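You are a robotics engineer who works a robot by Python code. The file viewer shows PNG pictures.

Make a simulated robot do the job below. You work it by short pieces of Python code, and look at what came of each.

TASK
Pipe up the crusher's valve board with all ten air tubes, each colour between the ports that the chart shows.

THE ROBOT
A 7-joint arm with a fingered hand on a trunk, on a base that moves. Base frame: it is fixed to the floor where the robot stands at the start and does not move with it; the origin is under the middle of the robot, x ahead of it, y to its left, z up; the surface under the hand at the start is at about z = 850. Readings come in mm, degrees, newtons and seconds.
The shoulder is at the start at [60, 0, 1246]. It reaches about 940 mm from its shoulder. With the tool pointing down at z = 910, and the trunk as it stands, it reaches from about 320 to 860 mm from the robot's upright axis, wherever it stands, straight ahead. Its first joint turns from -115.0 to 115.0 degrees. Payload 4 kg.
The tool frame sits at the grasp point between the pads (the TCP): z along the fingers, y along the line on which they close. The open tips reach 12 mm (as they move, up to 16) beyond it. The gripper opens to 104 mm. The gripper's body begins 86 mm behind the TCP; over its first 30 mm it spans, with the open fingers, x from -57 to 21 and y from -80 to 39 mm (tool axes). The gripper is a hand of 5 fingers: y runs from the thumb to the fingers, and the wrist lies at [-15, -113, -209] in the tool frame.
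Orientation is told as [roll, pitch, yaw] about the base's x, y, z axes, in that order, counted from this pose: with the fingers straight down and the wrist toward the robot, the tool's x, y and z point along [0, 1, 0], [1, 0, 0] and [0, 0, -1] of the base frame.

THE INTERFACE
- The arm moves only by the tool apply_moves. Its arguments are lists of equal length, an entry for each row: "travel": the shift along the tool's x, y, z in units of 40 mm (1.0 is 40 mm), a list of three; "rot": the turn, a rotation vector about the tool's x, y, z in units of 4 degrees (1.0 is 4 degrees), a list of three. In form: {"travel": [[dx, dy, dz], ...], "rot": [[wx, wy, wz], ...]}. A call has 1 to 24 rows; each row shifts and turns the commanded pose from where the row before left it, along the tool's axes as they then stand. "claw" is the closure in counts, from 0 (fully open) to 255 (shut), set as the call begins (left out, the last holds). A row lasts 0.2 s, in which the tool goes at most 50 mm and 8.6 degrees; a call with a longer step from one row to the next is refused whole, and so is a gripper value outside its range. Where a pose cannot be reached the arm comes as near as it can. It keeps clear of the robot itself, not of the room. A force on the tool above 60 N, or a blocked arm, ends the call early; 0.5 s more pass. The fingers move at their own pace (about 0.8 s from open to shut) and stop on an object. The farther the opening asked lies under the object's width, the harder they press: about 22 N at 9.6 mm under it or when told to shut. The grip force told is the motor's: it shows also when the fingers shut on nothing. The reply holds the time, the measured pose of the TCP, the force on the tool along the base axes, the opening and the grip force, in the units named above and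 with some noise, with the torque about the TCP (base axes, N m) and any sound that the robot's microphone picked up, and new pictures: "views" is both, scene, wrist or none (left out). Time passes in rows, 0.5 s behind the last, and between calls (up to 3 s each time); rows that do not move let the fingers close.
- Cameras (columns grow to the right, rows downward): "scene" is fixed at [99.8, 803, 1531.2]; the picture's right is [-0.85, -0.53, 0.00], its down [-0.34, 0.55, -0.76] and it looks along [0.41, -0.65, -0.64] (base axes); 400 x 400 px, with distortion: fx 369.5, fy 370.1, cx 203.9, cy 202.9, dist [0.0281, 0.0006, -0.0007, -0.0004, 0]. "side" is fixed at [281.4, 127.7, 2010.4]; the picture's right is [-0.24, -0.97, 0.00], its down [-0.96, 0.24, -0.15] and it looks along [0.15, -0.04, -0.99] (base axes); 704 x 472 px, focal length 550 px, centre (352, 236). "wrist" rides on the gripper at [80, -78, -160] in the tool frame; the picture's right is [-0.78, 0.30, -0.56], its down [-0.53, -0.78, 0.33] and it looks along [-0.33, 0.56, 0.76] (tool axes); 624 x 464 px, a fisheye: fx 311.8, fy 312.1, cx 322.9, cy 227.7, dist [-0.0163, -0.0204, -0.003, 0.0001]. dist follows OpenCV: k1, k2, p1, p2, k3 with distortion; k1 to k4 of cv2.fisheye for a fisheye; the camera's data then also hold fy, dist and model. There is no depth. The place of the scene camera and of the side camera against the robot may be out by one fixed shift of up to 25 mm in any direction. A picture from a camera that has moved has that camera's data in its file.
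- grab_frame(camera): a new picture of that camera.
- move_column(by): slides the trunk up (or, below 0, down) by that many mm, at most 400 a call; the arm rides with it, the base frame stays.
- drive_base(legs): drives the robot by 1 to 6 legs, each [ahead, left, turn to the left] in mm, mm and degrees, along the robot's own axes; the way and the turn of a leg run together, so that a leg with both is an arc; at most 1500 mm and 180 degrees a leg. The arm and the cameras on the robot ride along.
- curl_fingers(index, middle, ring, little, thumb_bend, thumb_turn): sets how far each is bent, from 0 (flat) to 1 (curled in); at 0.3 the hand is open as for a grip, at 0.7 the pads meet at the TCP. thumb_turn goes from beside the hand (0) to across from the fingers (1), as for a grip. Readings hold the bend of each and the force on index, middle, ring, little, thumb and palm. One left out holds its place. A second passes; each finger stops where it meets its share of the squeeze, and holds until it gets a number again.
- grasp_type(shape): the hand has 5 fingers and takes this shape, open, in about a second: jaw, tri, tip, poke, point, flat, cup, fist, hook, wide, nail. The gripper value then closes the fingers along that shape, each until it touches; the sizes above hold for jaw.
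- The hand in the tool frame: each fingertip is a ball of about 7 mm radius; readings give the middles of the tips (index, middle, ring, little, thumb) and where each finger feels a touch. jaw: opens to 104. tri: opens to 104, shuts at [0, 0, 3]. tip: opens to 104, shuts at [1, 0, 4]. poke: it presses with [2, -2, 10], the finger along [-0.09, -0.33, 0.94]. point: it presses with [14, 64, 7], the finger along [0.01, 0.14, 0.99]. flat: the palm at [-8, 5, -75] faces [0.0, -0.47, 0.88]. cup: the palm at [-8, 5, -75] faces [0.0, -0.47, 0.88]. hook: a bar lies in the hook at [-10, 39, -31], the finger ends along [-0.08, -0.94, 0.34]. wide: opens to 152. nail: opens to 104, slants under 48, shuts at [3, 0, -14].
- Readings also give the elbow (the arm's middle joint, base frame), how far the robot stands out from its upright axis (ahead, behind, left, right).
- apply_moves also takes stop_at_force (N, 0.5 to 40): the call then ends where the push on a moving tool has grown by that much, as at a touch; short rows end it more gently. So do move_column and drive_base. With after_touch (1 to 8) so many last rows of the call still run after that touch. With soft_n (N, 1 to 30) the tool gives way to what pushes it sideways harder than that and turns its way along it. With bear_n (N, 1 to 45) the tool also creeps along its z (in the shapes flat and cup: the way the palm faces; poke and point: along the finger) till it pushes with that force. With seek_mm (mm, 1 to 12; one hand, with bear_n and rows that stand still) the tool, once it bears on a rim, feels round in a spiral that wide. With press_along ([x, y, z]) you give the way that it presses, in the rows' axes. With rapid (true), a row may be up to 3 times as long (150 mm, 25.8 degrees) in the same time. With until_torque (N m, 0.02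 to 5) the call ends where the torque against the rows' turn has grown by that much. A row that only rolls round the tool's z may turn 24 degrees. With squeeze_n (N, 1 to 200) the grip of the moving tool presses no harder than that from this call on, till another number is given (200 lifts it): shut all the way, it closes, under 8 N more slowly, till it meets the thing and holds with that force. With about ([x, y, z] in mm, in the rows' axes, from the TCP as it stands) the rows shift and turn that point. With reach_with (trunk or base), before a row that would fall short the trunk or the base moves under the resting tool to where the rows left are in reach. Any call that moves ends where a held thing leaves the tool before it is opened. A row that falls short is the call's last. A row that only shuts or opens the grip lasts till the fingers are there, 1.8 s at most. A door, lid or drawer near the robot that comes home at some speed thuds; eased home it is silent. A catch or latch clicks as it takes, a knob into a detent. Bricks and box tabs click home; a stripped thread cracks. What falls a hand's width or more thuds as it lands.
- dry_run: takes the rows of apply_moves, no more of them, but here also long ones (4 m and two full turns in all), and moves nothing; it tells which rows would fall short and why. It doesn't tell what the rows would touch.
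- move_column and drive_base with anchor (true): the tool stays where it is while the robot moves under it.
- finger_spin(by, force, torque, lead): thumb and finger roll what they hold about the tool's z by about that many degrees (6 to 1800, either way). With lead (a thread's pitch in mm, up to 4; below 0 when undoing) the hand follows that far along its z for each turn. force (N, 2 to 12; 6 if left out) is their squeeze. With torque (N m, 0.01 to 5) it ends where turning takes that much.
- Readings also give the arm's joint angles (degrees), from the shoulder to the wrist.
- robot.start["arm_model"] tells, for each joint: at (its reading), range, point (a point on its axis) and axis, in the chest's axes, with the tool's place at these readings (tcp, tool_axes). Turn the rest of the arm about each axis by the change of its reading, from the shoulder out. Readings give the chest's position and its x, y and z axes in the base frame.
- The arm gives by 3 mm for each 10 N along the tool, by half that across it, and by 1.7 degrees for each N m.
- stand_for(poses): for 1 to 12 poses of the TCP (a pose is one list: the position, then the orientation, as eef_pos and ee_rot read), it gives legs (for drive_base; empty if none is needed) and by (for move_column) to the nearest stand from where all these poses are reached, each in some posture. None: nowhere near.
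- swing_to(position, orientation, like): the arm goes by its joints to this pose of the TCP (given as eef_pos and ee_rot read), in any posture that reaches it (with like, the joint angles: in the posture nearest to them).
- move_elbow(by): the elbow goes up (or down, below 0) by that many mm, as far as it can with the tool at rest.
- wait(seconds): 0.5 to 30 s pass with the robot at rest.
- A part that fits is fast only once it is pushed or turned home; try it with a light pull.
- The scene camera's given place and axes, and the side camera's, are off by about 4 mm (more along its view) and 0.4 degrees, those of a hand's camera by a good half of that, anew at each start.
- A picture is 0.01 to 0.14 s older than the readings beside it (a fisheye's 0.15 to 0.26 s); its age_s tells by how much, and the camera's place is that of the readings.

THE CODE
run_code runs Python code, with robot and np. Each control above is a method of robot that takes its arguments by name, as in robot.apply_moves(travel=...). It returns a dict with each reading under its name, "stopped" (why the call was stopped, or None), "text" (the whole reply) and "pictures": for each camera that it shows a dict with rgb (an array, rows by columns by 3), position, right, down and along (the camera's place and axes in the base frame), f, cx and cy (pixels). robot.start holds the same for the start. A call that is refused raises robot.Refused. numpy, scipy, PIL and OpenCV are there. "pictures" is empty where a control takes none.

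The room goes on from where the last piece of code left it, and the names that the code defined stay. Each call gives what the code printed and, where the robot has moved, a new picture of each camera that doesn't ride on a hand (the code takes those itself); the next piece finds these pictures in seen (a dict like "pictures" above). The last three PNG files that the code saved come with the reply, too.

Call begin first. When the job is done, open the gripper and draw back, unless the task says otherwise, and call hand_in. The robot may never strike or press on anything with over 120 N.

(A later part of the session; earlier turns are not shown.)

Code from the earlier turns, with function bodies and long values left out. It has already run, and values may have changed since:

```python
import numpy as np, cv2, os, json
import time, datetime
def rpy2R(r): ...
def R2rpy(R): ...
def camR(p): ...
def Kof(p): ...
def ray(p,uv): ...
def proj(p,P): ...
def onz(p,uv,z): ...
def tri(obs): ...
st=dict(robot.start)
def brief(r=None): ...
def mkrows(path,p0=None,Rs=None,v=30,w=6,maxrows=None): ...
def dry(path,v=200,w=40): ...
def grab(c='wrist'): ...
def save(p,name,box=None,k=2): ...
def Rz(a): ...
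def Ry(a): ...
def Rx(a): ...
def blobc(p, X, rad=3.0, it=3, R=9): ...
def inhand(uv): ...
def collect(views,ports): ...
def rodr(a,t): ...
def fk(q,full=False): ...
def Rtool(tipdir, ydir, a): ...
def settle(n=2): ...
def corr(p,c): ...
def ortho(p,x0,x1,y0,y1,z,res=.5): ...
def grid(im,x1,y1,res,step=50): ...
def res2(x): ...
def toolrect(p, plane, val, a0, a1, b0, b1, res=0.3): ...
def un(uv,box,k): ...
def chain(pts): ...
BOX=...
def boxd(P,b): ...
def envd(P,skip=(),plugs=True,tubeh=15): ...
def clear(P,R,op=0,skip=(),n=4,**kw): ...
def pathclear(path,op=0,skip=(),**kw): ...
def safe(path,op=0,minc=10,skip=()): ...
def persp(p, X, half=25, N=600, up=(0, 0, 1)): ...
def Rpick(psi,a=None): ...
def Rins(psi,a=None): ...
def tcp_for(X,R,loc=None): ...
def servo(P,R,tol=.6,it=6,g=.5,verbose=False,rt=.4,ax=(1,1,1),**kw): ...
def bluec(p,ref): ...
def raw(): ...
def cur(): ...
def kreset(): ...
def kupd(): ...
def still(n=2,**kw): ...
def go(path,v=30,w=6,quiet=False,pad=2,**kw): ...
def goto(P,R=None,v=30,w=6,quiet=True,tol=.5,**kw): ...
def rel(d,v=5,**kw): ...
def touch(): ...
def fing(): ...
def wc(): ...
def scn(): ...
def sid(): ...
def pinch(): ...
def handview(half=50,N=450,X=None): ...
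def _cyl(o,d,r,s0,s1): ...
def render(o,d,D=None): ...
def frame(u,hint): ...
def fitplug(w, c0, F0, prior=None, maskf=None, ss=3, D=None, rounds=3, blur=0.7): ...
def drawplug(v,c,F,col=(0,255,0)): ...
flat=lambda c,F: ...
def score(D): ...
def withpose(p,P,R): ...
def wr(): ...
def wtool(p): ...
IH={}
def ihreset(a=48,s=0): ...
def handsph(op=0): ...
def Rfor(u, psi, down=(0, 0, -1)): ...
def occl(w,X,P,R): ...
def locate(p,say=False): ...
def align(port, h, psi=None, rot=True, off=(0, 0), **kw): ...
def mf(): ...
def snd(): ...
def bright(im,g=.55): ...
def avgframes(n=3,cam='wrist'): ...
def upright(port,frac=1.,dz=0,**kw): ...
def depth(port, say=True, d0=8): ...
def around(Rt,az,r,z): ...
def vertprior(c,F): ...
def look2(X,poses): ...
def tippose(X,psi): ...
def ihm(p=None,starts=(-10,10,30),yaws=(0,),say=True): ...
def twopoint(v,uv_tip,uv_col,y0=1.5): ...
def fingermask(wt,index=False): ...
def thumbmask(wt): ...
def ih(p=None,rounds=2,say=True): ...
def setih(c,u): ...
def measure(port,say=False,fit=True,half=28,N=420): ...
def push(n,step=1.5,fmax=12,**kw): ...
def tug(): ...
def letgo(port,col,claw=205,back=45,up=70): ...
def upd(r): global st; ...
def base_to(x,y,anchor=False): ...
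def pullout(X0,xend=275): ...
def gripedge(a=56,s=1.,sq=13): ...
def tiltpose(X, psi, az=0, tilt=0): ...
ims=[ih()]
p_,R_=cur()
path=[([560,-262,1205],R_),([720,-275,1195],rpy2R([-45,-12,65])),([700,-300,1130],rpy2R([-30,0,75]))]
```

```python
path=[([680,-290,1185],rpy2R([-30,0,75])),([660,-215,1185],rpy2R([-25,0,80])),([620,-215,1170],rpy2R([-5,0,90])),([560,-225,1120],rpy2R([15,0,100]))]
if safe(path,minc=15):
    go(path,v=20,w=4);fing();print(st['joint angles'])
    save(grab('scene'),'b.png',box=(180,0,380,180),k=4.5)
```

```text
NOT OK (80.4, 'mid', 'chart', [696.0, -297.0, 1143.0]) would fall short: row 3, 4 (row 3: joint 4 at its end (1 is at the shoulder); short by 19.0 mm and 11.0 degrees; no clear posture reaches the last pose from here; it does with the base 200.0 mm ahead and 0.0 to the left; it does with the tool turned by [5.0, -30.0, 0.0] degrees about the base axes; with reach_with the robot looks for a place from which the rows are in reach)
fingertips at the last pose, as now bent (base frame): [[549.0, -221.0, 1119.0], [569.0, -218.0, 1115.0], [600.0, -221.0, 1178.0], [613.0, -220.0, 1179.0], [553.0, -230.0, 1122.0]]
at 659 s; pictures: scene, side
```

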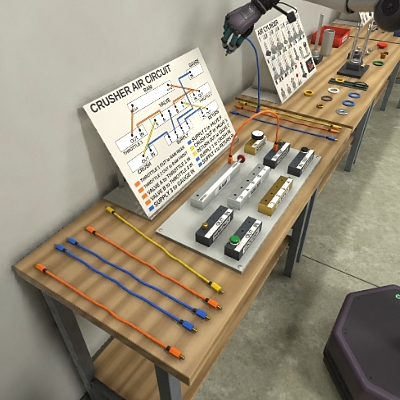

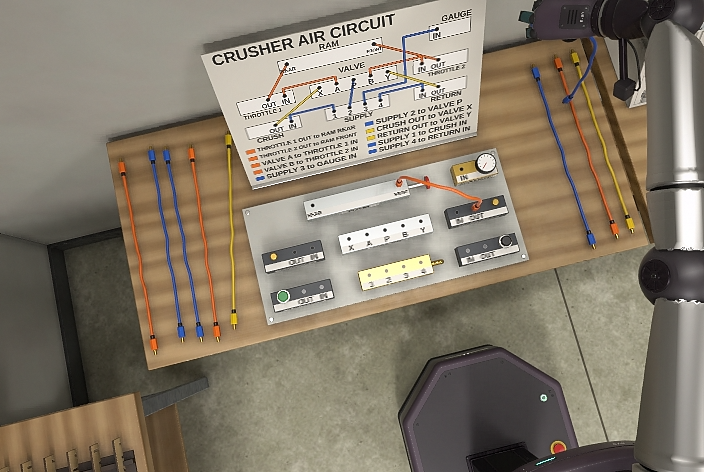

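```python
base_to(-20,-200,anchor=True);fing();print(st['joint angles'])
path=[([680,-290,1185],rpy2R([-30,0,75])),([660,-215,1185],rpy2R([-25,0,80])),([610,-215,1170],rpy2R([-5,0,88])),([520,-235,1110],rpy2R([12,0,92]))]
if safe(path,minc=15):
    go(path,v=20,w=4);fing();print(st['joint angles'])
    save(grab('scene'),'b.png',box=(180,0,380,180),k=4.5)
```

```text
base [-19.0, -199.0, 0.3] [700.0, -297.1, 1128.3]
w 1.2 gf 20.5 ff [0.0, 13.1, 0.0, 0.0, 20.9, 0.0] tips [8.1, 6.0, 3.4] [7.3, -4.4, 0.7] ['touch: [-, [-7.7, 2.9, 2.9], -, -, [5.2, -1.4, 2.4]]'] F [1.0, -0.3, -0.3]
[36.0, 51.3, 30.3, 69.5, 25.5, 42.3, -122.4]
t 668.4 pos [519.5, -236.6, 1110.5] rot [12.2, 0.0, 92.0] F [0.0, 0.2, 0.3] T [-0.01, -0.01, 0.01] w 0.2 ff [0.1, 10.9, 0.1, 0.0, 19.2, 0.0] stop None ['mean force: [0.03, 0.12, -0.1]', 'touch: [-, [-7.1, 3.2, 2.8], -, -, [4.6, -1.3, 2.4]]', "joints allow a turn about the tool's z of: [250.0, -60.0]"]
w 0.2 gf 19.9 ff [0.1, 10.9, 0.1, 0.0, 19.2, 0.0] tips [8.4, 3.5, 3.7] [7.5, -4.7, 2.7] ['touch: [-, [-7.1, 3.2, 2.8], -, -, [4.6, -1.3, 2.4]]'] F [0.0, 0.2, 0.3]
[30.1, 49.1, 25.0, 72.6, 15.4, 80.8, -102.8]
at 669 s; pictures: scene, side, b.png
```

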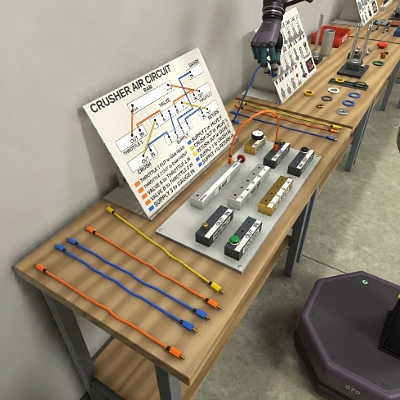

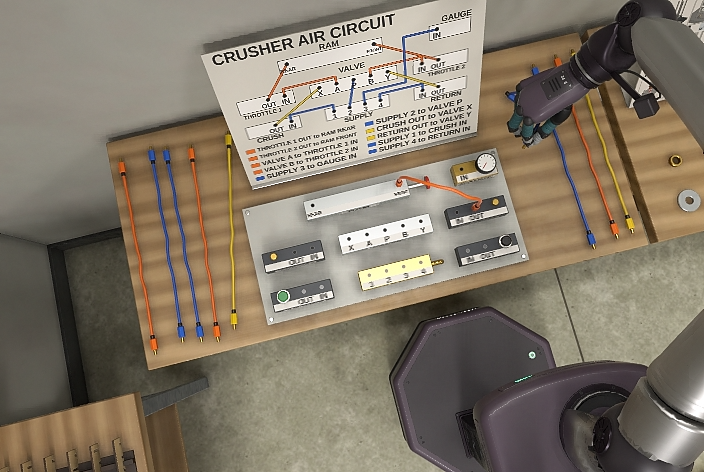

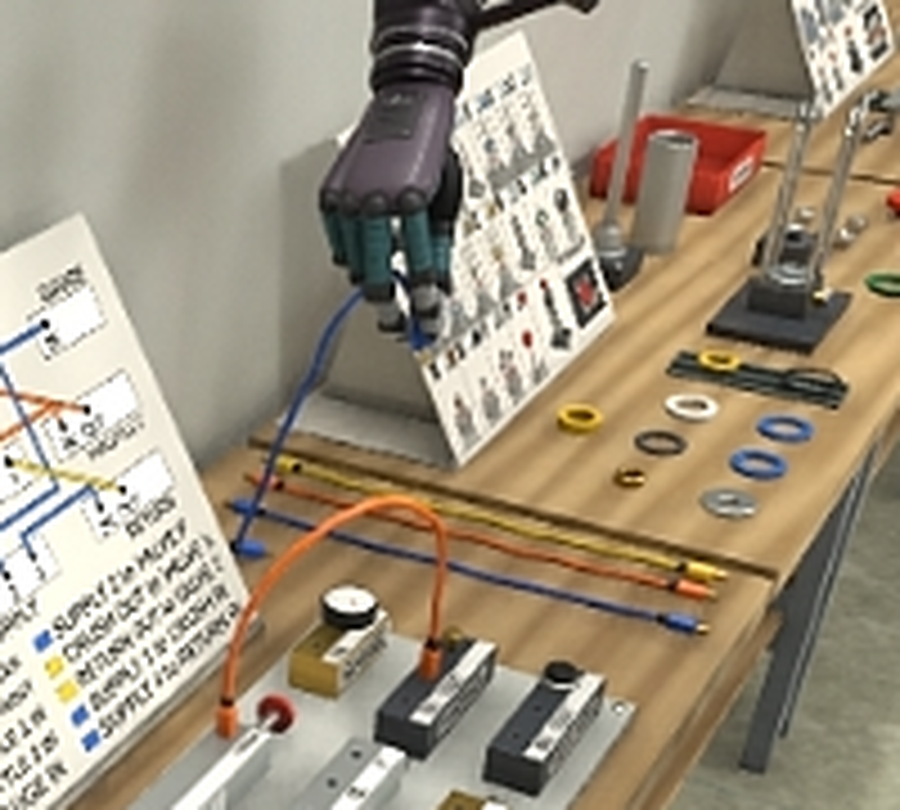

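```python
path=[([430,-285,1020],rpy2R([22,0,92])),([360,-300,930],rpy2R([32,0,90])),([345,-305,884],rpy2R([36,0,90]))]
if safe(path,minc=8):
    go(path,v=15,w=4);fing();ims=[wc()]
    still(3,claw=255,squeeze_n=3);fing();still(5,claw=190);fing();ims.append(wc())
    rel([0,0,30],v=8);fing();ims.append(wc())
    save(np.hstack(ims),'a.png',k=4);save(grab('scene'),'b.png',box=(200,60,380,190),k=4.5)
```

```text
t 676.5 pos [345.9, -305.2, 885.2] rot [36.0, 0.0, 90.0] F [0.9, -0.2, -0.4] T [0.02, 0.04, -0.01] w 0.1 ff [0.0, 0.0, 0.0, 0.0, 0.0, 0.0] stop None ['mean force: [0.26, -0.25, 0.0]', "joints allow a turn about the tool's z of: [300.0, -100.0]"]
w 0.1 gf 20.1 ff [0.0, 0.0, 0.0, 0.0, 0.0, 0.0] tips [8.2, -0.6, 3.4] [0.5, 8.3, -2.7] [] F [0.9, -0.2, -0.4]
w 0.1 gf 3.0 ff [0.0, 0.0, 0.0, 0.0, 0.0, 0.0] tips [9.3, 2.2, 4.1] [-0.1, 7.7, -1.6] [] F [-0.3, -0.3, 0.3]
w 25.5 gf 0.1 ff [0.0, 0.1, 0.0, 0.1, 0.1, 0.1] tips [8.9, 20.0, 3.7] [0.4, -21.2, 2.9] [] F [-0.2, -0.4, 0.1]
t 681.3 pos [345.2, -303.6, 914.7] rot [36.0, 0.0, 90.0] F [-0.4, 0.2, -0.1] T [0.0, 0.01, 0.01] w 25.5 ff [0.1, 0.1, 0.0, 0.1, 0.0, 0.0] stop None ['mean force: [0.08, 0.28, 0.19]', "joints allow a turn about the tool's z of: [300.0, -100.0]"]
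w 25.5 gf 0.1 ff [0.1, 0.1, 0.0, 0.1, 0.0, 0.0] tips [8.9, 20.0, 3.7] [0.4, -21.2, 2.9] [] F [-0.4, 0.2, -0.1]
at 681 s; pictures: scene, side, a.png, b.png
```

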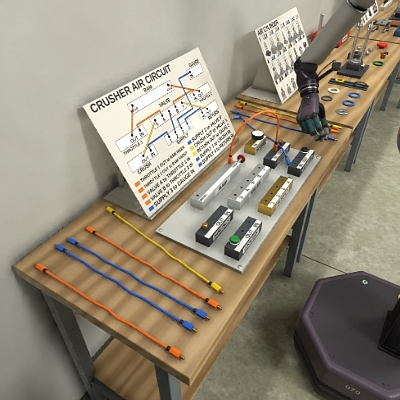

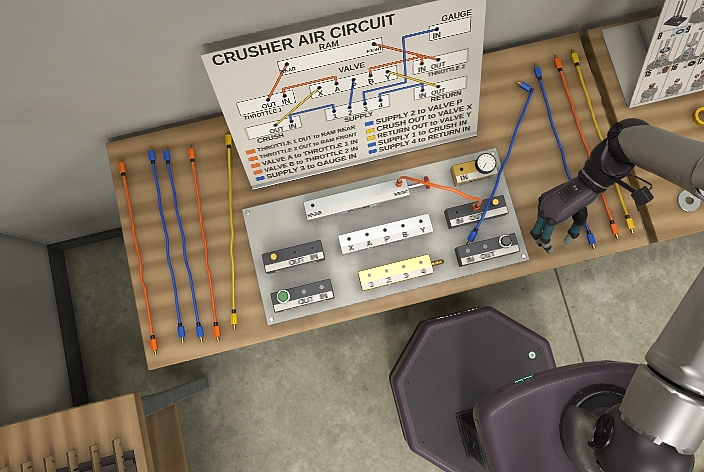

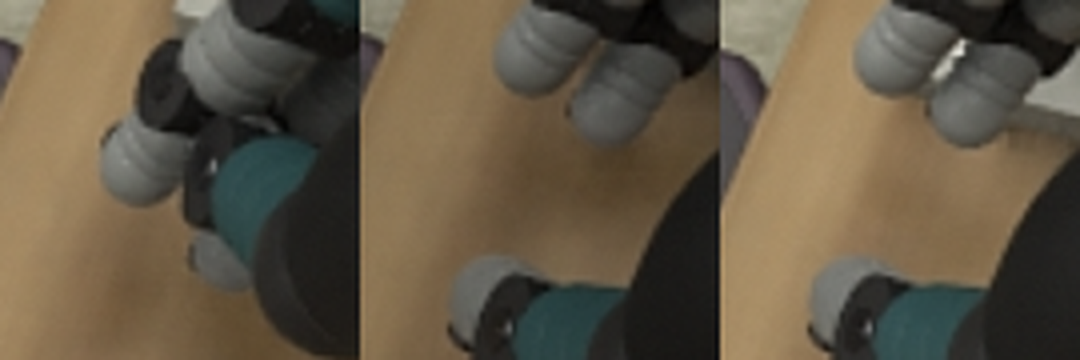

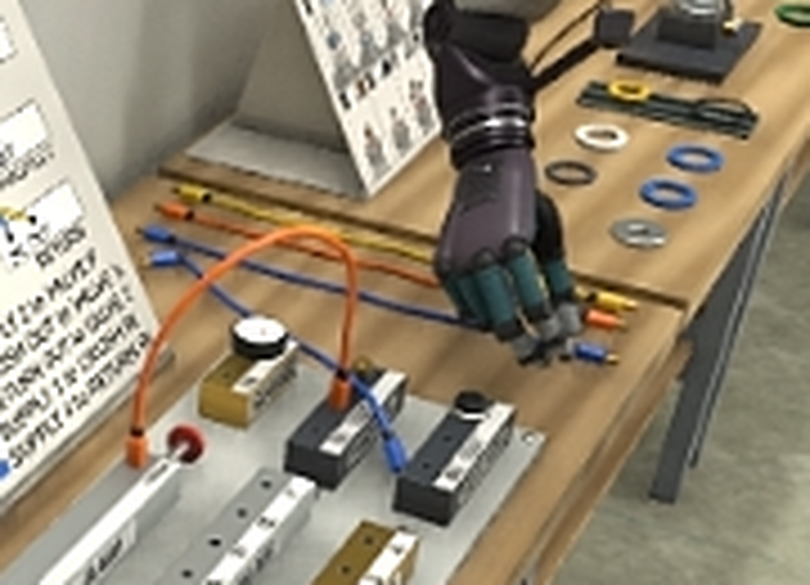

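```python
IH['held']=False
import inspect
s=sid(); c=scn(); w=wr()
save(s['rgb'],'side.png',None,2) if False else None
from PIL import Image
Image.fromarray(s['rgb']).resize((1408,944),Image.LANCZOS).save('side.png')
Image.fromarray(c['rgb']).resize((1000,1000),Image.LANCZOS).save('scene.png')
Image.fromarray(w['rgb']).resize((1248,928),Image.LANCZOS).save('wrist.png')
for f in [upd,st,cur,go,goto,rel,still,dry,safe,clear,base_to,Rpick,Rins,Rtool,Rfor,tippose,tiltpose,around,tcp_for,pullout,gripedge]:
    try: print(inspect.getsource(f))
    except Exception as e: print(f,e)
```

```text
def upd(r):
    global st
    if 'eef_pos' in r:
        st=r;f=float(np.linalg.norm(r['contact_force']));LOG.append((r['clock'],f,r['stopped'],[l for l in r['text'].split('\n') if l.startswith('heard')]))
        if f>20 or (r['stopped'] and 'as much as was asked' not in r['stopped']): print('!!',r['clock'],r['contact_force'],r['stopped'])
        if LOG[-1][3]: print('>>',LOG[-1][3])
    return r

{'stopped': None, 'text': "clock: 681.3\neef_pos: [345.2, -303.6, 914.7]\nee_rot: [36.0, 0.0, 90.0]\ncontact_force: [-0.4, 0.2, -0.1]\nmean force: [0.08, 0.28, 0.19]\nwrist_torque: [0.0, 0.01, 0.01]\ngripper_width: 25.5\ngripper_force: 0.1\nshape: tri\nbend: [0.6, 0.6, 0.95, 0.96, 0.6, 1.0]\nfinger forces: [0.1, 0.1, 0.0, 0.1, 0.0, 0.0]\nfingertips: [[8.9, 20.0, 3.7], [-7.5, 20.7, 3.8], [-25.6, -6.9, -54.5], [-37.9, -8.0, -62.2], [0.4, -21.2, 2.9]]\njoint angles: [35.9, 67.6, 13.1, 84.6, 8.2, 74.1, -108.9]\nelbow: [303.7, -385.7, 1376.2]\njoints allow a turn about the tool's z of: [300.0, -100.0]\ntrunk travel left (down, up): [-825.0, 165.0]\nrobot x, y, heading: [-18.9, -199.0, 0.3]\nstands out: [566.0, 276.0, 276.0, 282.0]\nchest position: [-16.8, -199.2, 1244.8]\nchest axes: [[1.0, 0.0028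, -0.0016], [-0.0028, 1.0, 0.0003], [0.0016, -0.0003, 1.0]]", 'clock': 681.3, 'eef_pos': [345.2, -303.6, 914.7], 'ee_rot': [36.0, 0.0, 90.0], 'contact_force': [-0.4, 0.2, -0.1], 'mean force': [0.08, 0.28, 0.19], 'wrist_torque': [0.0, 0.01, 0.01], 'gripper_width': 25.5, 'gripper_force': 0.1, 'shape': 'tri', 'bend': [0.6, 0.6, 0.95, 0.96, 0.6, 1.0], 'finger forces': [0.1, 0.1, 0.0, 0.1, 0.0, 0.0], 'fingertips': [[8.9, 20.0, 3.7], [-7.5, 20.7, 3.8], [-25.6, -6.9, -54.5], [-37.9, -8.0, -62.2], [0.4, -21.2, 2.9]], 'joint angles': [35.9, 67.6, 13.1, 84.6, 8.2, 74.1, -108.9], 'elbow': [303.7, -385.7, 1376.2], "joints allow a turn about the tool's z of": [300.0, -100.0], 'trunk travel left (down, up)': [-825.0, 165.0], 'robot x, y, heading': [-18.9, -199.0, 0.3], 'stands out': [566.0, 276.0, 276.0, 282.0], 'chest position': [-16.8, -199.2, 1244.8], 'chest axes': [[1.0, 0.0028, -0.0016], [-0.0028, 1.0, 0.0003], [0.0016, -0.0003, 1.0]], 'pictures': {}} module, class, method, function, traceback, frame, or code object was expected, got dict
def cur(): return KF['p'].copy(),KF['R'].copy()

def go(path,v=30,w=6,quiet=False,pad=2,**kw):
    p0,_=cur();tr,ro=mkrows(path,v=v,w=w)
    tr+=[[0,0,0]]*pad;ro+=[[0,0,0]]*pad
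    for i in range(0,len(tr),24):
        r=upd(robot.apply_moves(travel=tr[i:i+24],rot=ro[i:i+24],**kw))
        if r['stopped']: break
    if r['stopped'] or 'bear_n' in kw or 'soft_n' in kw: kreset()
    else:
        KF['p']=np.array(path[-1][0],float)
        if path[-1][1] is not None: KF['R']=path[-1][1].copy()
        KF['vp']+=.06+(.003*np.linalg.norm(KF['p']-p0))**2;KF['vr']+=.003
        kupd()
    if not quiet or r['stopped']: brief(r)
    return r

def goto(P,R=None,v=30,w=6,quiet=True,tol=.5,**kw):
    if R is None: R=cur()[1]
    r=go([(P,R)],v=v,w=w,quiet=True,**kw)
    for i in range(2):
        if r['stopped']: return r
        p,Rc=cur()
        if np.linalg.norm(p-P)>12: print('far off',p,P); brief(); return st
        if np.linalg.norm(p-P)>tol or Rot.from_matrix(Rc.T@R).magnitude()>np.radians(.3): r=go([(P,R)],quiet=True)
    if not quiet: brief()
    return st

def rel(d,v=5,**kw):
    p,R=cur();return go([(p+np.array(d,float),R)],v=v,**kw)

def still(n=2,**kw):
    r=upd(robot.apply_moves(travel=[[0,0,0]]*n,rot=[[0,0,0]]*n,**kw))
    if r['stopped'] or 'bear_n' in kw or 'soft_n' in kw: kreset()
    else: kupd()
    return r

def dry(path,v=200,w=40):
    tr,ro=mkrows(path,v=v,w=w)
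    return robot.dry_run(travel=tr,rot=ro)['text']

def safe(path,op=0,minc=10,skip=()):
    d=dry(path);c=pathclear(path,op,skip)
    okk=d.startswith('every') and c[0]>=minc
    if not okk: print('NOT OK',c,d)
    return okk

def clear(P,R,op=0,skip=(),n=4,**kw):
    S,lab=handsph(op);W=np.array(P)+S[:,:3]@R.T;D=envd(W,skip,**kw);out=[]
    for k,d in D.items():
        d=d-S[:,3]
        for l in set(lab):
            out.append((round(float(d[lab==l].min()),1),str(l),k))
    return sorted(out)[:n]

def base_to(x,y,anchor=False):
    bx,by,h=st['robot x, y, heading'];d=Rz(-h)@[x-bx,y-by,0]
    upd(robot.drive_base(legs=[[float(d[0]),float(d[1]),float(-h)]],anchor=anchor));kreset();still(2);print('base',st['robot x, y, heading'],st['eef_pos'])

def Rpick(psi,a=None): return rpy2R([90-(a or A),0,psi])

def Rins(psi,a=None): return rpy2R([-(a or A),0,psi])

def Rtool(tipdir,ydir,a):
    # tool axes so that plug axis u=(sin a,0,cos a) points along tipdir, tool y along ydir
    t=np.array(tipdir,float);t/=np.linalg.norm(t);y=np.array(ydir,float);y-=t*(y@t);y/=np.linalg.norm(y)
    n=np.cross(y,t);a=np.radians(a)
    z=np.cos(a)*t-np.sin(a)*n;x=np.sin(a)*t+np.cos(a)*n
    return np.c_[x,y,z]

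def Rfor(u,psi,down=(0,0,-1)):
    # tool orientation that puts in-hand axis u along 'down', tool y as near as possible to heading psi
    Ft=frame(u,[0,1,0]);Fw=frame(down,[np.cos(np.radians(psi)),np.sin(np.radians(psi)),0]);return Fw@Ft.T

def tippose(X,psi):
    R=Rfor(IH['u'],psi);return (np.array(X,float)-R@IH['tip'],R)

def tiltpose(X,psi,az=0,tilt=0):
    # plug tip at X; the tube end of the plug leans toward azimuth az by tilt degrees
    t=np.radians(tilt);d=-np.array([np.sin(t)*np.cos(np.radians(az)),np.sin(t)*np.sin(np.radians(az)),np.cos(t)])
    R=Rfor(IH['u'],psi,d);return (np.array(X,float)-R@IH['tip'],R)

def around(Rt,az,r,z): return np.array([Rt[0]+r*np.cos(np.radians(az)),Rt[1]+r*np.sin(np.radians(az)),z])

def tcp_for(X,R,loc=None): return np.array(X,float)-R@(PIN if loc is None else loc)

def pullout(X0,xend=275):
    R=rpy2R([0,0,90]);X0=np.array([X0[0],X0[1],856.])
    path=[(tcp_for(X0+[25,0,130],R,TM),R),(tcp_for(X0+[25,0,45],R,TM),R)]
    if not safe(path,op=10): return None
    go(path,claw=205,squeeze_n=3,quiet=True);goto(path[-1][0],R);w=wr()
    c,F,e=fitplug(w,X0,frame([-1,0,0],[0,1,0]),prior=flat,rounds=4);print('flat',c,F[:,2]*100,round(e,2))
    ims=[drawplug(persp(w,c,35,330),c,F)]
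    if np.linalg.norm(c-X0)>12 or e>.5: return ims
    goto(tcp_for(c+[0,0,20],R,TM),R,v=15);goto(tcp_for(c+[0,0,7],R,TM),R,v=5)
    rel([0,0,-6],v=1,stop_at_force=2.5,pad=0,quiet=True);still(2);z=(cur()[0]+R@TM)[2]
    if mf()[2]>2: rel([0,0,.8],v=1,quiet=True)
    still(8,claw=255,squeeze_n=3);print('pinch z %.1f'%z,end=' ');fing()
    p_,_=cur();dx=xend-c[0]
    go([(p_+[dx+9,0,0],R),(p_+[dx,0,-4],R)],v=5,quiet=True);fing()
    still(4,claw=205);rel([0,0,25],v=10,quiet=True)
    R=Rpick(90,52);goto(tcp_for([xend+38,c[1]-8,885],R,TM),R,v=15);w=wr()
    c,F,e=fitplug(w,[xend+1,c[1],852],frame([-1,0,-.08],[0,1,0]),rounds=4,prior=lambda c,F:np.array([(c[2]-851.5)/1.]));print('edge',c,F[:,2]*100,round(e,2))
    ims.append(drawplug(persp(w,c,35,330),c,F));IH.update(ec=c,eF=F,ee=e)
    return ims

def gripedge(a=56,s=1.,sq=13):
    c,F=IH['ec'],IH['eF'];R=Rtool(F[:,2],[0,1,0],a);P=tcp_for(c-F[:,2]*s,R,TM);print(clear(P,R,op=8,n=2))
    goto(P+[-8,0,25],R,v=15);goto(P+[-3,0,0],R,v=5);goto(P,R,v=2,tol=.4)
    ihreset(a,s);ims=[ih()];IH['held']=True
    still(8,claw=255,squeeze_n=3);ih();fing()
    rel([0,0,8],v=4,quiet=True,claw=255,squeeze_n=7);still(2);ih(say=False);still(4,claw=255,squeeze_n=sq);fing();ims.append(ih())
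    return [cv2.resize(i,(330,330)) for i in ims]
at 681 s; pictures: side.png, scene.png, wrist.png
```

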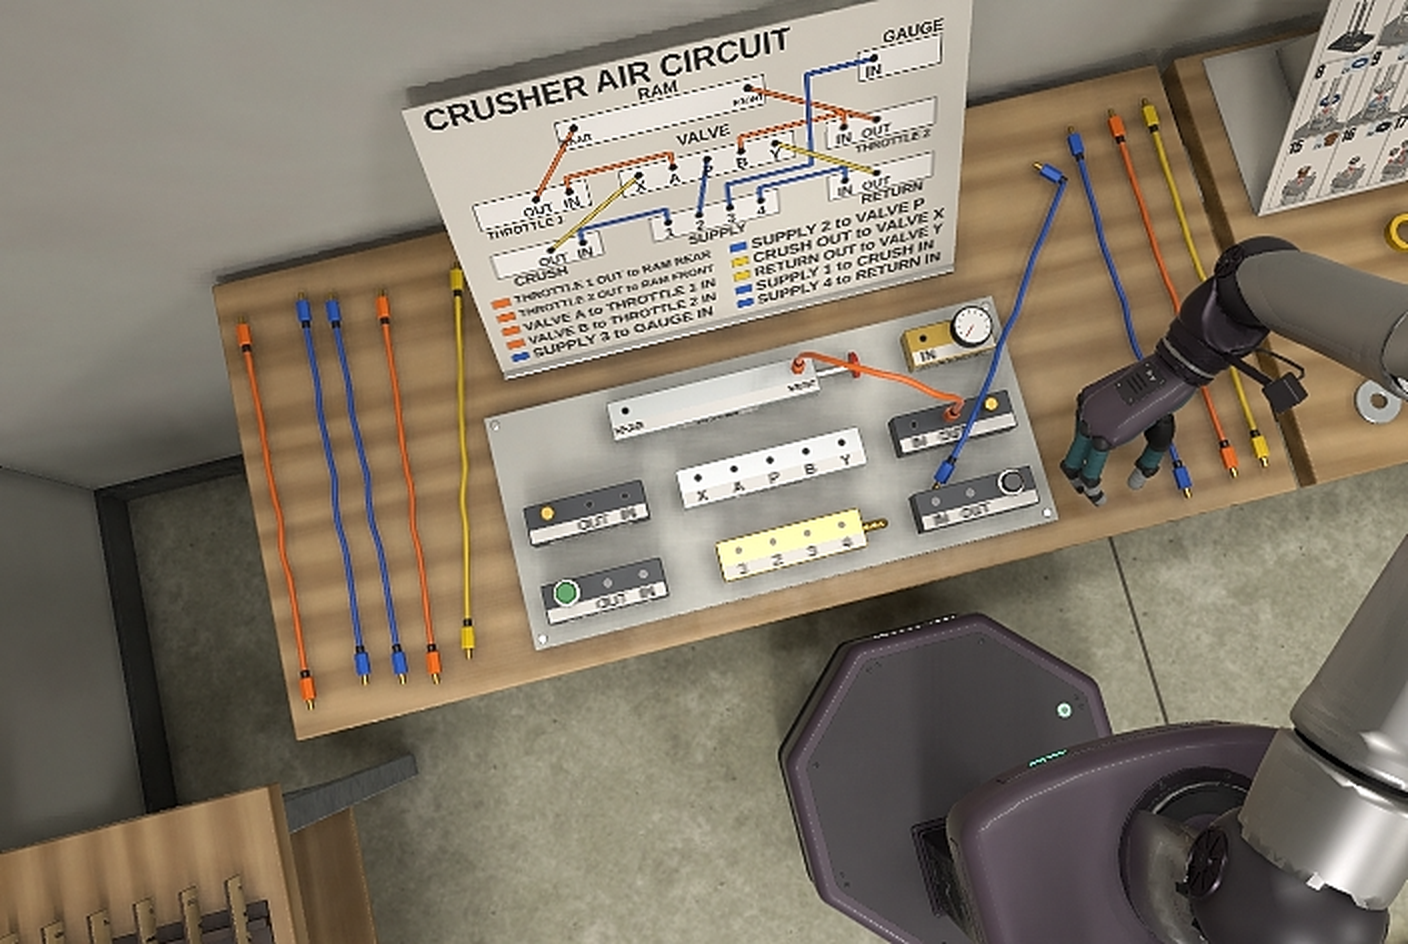

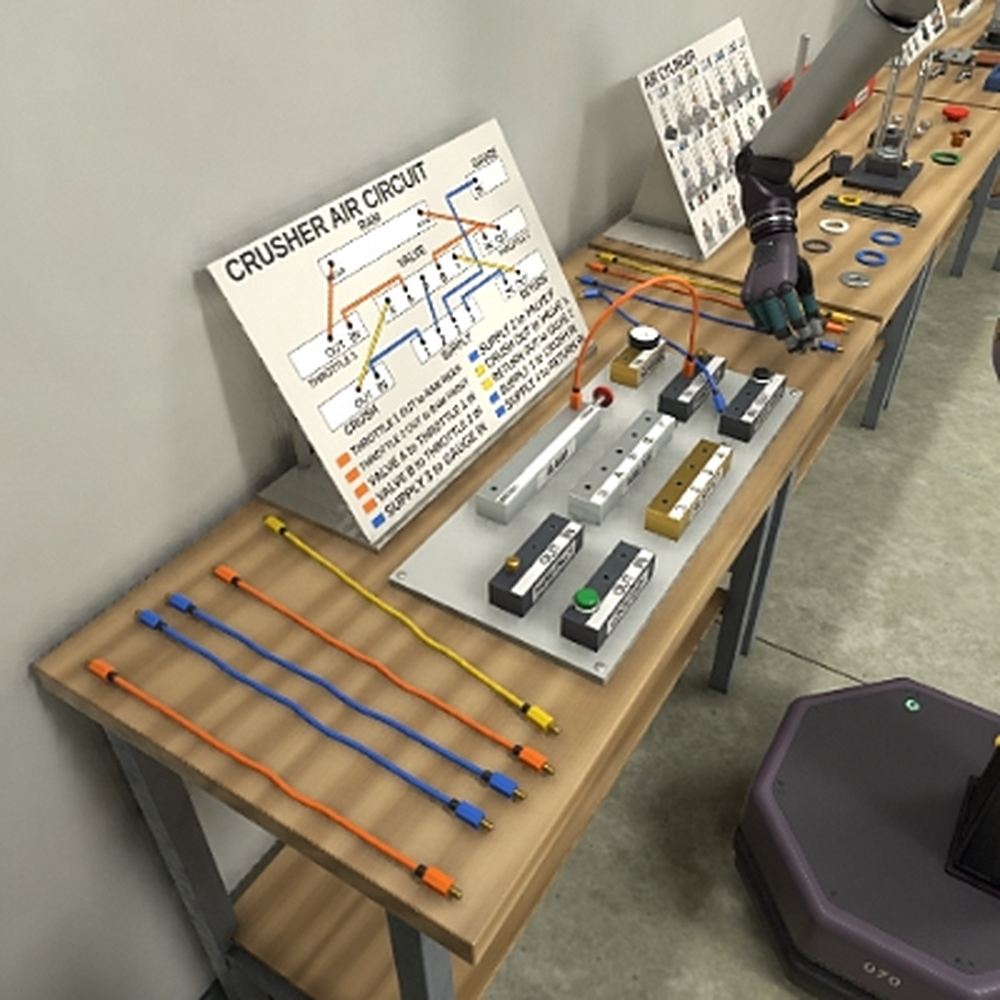

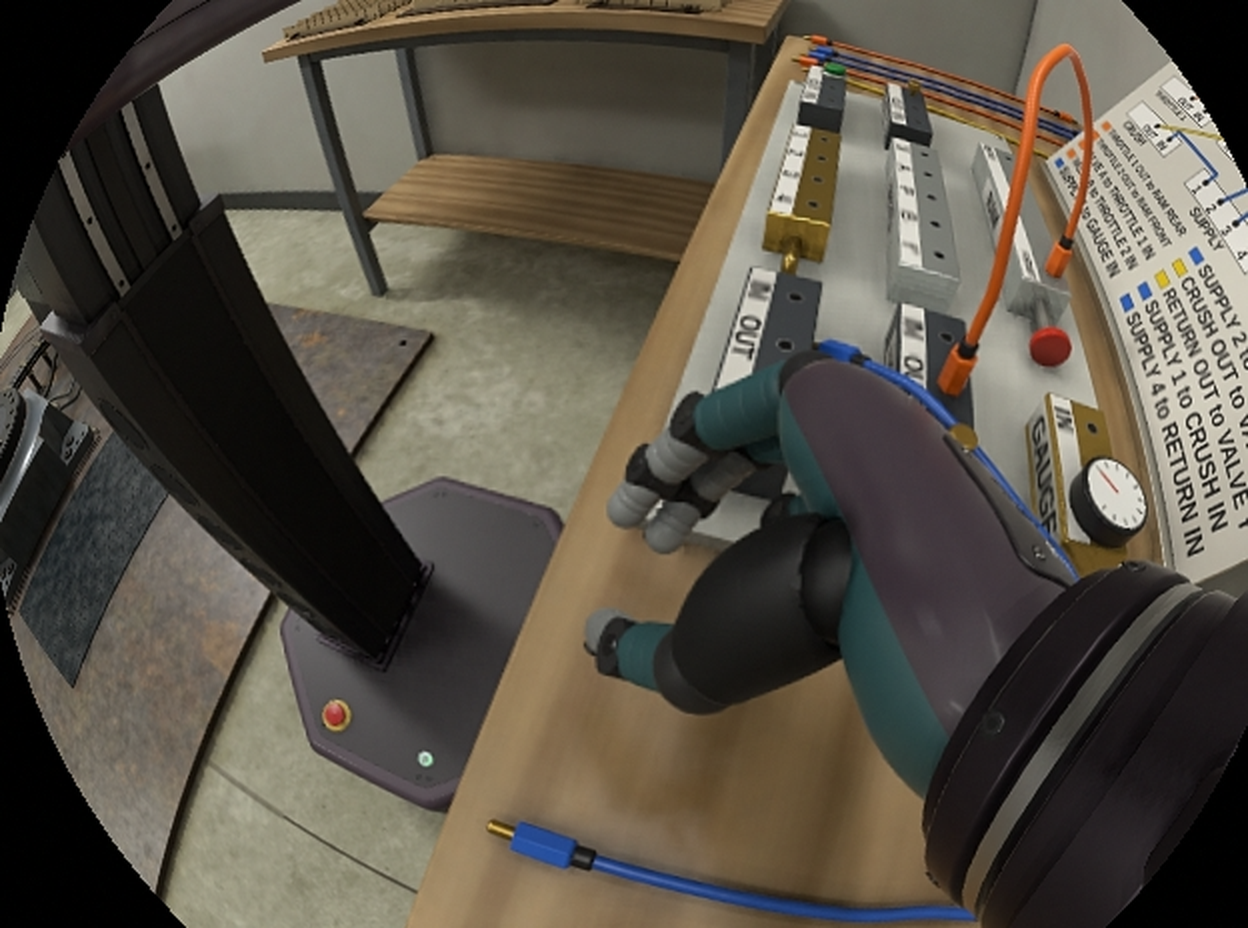

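```python
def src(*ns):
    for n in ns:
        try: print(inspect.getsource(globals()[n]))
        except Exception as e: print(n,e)
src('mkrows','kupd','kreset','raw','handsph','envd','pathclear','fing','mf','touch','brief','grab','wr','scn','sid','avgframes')
print(BOX)
```

```text
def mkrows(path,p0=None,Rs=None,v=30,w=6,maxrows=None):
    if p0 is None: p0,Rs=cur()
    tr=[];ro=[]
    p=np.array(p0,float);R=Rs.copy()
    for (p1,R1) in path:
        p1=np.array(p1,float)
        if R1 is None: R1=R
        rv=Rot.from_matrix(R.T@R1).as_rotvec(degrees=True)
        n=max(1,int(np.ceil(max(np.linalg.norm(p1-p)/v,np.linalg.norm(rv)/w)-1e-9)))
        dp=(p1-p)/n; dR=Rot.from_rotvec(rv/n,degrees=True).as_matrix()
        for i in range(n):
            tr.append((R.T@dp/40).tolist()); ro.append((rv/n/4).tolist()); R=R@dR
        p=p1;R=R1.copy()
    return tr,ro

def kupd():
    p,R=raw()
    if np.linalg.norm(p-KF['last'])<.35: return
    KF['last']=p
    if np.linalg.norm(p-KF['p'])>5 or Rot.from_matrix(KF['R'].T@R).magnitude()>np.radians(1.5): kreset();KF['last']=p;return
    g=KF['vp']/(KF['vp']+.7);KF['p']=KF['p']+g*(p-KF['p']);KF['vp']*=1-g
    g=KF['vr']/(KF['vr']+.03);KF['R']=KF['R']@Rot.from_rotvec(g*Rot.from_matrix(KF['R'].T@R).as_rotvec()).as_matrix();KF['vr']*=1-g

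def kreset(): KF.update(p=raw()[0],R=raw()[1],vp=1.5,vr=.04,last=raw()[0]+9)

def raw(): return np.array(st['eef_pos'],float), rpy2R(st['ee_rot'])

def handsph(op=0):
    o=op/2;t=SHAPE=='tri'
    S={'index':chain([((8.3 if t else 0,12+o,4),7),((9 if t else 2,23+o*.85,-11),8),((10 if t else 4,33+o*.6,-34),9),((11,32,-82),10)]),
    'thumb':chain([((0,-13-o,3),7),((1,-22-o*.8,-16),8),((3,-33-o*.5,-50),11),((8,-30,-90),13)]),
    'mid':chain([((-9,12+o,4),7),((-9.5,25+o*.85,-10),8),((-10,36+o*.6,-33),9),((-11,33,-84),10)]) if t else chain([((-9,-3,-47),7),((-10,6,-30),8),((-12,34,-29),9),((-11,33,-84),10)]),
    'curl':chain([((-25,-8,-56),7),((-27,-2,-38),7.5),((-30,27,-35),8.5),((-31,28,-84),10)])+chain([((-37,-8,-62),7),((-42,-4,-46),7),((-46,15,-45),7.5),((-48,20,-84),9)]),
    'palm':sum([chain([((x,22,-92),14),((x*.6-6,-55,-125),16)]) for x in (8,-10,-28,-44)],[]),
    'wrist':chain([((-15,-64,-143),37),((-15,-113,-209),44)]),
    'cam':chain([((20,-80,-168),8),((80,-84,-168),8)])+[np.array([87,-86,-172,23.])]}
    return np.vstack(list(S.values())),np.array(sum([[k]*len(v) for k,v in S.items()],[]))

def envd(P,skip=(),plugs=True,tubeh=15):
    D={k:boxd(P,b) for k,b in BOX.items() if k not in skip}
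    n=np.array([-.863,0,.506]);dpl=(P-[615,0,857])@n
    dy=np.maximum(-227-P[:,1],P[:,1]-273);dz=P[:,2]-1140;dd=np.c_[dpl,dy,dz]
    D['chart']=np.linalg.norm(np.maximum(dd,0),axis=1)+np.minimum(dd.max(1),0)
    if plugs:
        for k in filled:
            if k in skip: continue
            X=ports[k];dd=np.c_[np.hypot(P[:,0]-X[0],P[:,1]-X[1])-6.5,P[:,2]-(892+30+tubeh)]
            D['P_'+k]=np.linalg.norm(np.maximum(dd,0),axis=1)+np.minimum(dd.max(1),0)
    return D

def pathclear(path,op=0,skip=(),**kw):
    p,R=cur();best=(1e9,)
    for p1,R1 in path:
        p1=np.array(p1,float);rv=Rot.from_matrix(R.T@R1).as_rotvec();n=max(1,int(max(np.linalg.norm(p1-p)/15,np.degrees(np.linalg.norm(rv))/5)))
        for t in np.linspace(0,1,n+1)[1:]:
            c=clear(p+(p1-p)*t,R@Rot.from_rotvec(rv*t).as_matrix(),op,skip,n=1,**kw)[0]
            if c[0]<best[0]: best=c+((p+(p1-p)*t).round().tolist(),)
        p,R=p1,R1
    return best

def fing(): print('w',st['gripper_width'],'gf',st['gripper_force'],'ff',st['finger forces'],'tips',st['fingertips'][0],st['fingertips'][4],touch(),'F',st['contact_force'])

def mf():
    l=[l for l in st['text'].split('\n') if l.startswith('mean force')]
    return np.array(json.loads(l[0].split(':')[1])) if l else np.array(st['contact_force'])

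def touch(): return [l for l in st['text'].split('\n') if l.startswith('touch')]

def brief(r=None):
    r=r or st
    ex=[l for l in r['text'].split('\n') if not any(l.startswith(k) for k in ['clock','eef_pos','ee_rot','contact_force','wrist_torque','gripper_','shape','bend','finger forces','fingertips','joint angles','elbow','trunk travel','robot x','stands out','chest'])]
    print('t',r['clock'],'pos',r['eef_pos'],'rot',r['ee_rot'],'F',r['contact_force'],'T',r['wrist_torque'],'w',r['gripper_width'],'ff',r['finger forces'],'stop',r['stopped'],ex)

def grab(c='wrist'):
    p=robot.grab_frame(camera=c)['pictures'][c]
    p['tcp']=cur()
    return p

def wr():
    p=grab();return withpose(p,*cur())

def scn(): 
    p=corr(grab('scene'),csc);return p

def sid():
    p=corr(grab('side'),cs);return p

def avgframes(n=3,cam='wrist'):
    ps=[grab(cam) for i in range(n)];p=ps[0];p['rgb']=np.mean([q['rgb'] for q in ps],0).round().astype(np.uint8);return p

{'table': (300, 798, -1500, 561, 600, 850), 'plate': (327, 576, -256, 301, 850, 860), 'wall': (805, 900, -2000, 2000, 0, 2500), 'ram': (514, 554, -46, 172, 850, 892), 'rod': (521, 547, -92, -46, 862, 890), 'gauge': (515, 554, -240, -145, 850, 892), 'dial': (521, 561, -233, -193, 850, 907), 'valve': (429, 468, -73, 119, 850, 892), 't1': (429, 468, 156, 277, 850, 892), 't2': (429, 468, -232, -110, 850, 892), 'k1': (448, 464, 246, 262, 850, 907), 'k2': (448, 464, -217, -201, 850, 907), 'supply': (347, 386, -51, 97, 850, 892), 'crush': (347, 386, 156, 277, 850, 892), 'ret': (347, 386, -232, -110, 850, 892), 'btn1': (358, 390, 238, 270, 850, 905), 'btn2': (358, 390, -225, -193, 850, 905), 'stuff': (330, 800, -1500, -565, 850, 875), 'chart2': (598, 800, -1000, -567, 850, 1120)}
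at 681 s; pictures: none, as the robot has not moved
```

```python
print(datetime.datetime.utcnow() if hasattr(datetime,'datetime') else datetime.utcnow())
still(2,claw=205,squeeze_n=3)
R=rpy2R([-10,0,60]);R2=rpy2R([-15,0,20])
path=[([330,-304,980],rpy2R([0,0,90])),([335,-140,975],R),([355,-140,945],R)]
print(safe(path,op=10))
go(path,quiet=True);goto(path[-1][0],R);wa=wr()
X0=np.array([405,-145,880.])
goto([350,-100,945],R2);wb=wr()
va=persp(wa,X0,60,600);vb=persp(wb,X0,60,600)
save(np.hstack([bright(va['rgb'],.7),bright(vb['rgb'],.7)]),'a.png',k=1);save(wb,'w.png',k=1.5)
```

```text
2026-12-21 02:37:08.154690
True
at 689 s; pictures: scene, side, a.png, w.png
```

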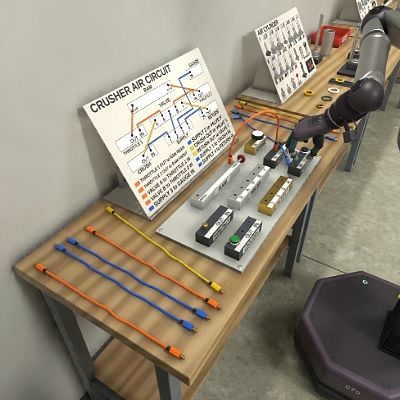

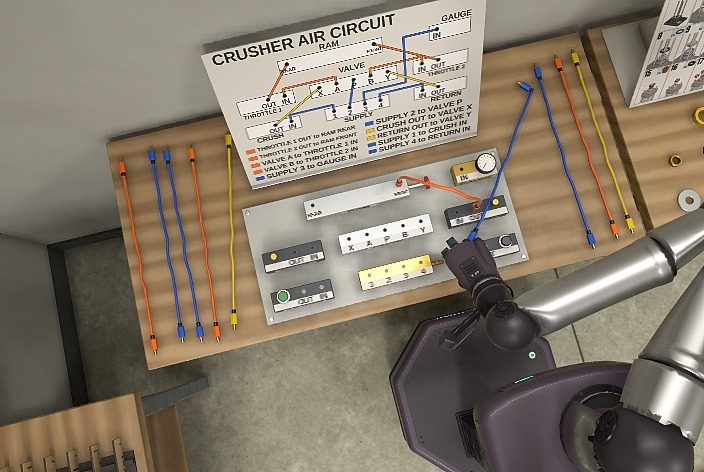

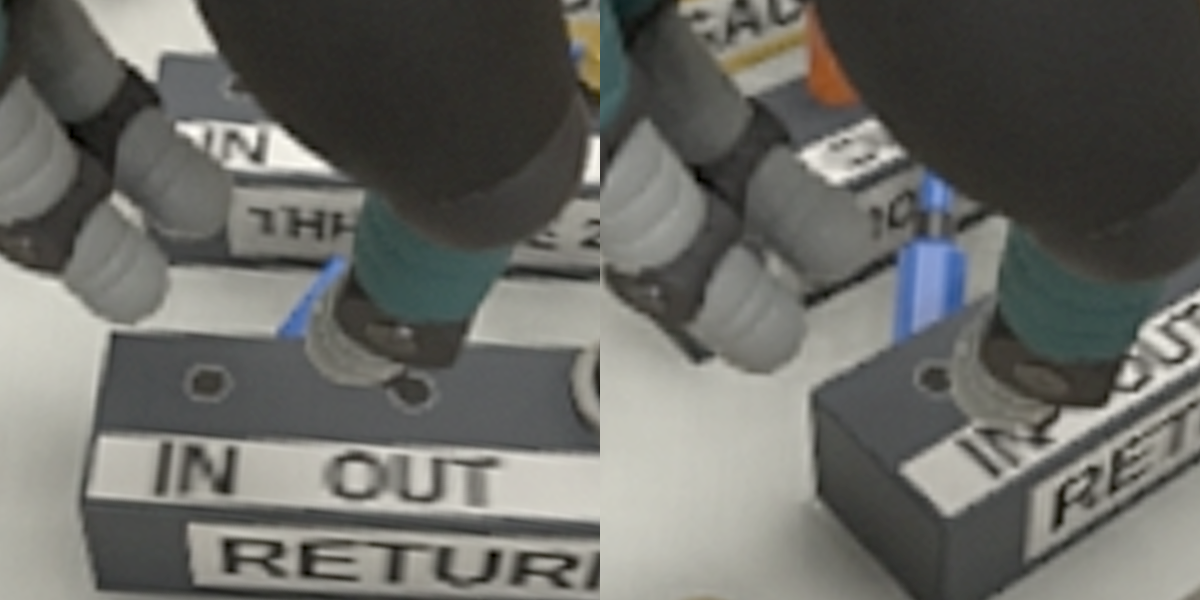

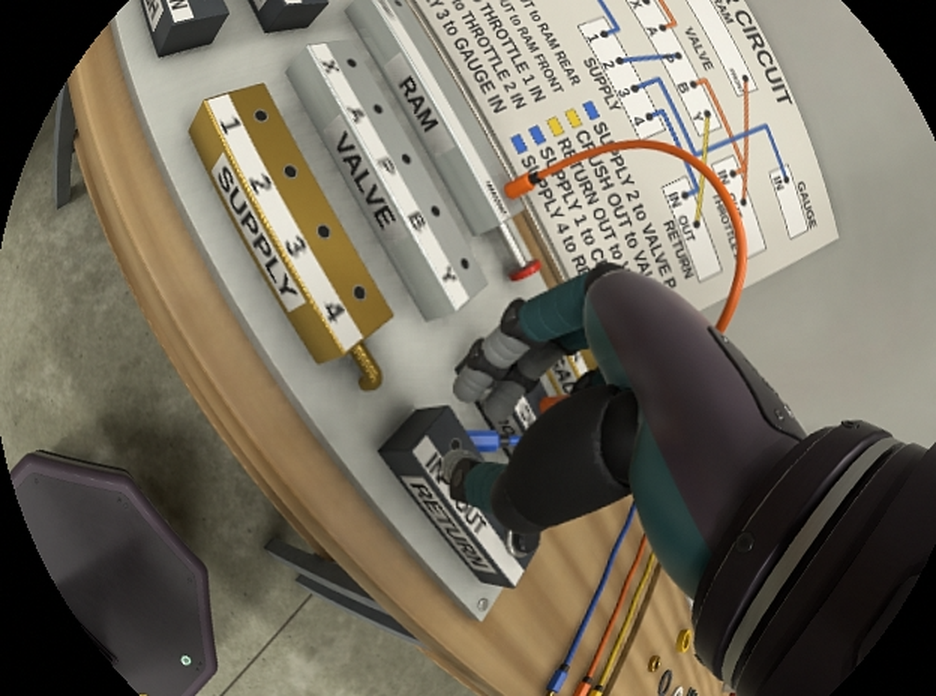

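```python
R=rpy2R([-10,0,-25]);path=[([395,-60,945],R)]
print(safe(path,op=10));goto(*path[0]);wc_=wr()
P,Rr=locate(wc_,True);wc_=withpose(wc_,P,Rr)
vc=persp(wc_,X0,50,600)
R=rpy2R([-5,0,10]);goto([420,-50,945],R);wd=wr();P,Rr=locate(wd,True);wd=withpose(wd,P,Rr);vd=persp(wd,X0,50,600)
save(np.hstack([bright(vc['rgb'],.7),bright(vd['rgb'],.7)]),'a.png',k=1)
```

```text
True
locate [ 0.5  0.1 -0.8] [-0.03, 0.07, -0.11] {'GIN': 0.1, 'X': 0.4, 'A': 0.1, 'P': 0.1, 'B': 0.0, 'Y': 0.1, 'S1': 1.2, 'S2': 1.2, 'S3': 0.3, 'S4': 0.3}
locate [ 0.3 -0.8  0.9] [-0.3, 0.19, -1.23] {'REAR': 0.1, 'X': 0.1, 'A': 0.1, 'P': 0.2, 'B': 0.2, 'T1OUT': 0.2, 'T1IN': 0.2, 'S1': 0.3, 'S2': 0.2, 'S3': 0.2, 'S4': 0.4, 'RIN': 0.3, 'ROUT': 0.2}
at 693 s; pictures: scene, side, a.png
```

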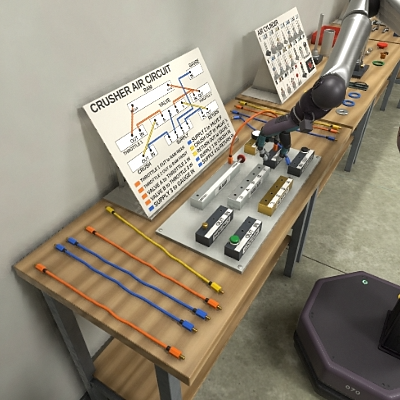

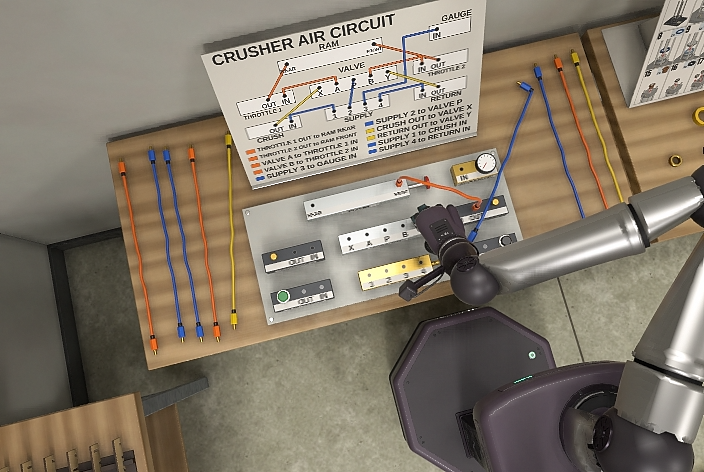

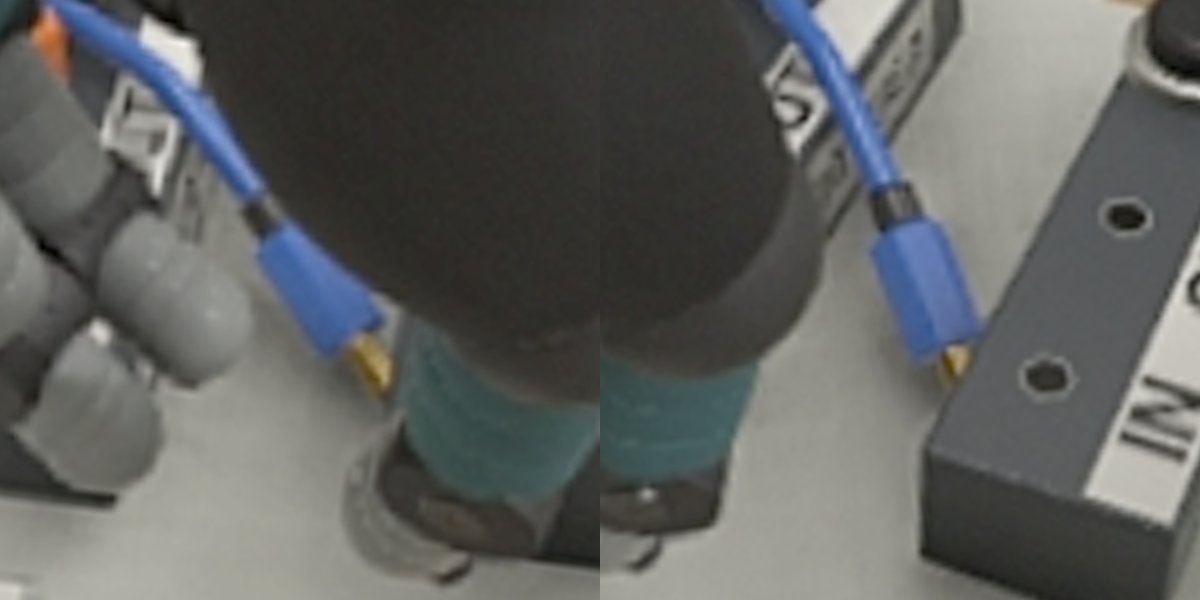

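```python
we=wr();P,Rr=locate(we,True);we=withpose(we,P,Rr)
for nm,(a_,b_) in dict(col=((253,199),(291,185)),hexb=((349,337),(347,347))).items():
    print(nm,tri([(vc,a_),(vd,b_)]),tri([(vb,{'col':(335,210),'hexb':(330,350)}[nm]),(vc,a_),(vd,b_)]))
Xc=tri([(vb,(335,210)),(vc,(253,199)),(vd,(291,185))])[0];Xb=tri([(vc,(349,337)),(vd,(347,347))])[0]
u=(Xb-Xc)/np.linalg.norm(Xb-Xc);print(u*100,np.linalg.norm(Xb-Xc))
c,F,e=fitplug(we,Xc+u*18,frame(u,[0,0,1]),rounds=3,prior=lambda c,F:(c-(Xc+u*18))/1.5);print(c,F*100,e)
save(np.hstack([bright(drawplug(v_,c,F),.7) for v_ in (vb,vc,persp(we,X0,50,600))]),'a.png',k=.8)
```

```text
locate [ 0.3 -0.8  0.9] [-0.3, 0.18, -1.23] {'REAR': 0.1, 'X': 0.1, 'A': 0.1, 'P': 0.2, 'B': 0.2, 'T1OUT': 0.2, 'T1IN': 0.2, 'S1': 0.3, 'S2': 0.2, 'S3': 0.2, 'S4': 0.4, 'RIN': 0.3, 'ROUT': 0.2}
col (array([ 417.2, -169.2,  879.9]), [0.20254564446655526, 0.20269165196180336]) (array([ 415.3, -162.4,  886.9]), [3.3093825977668003, 5.23583098639294, 6.008231697451913])
hexb (array([ 396.3, -144.9,  872.3]), [1.7468765565080027, 1.7509150522305583]) (array([ 396.6, -146. ,  871.3]), [1.7752708173239993, 0.9021946257138842, 2.990787199088795])
[-64.   59.1 -49.1] 29.613348392562376
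[ 403.1 -152.   876.5] [[-26.   69.6 -66.9]
 [ 27.6  71.8  63.9]
 [ 92.5  -1.9 -37.9]] 0.21256123599722737
at 693 s; pictures: a.png
```

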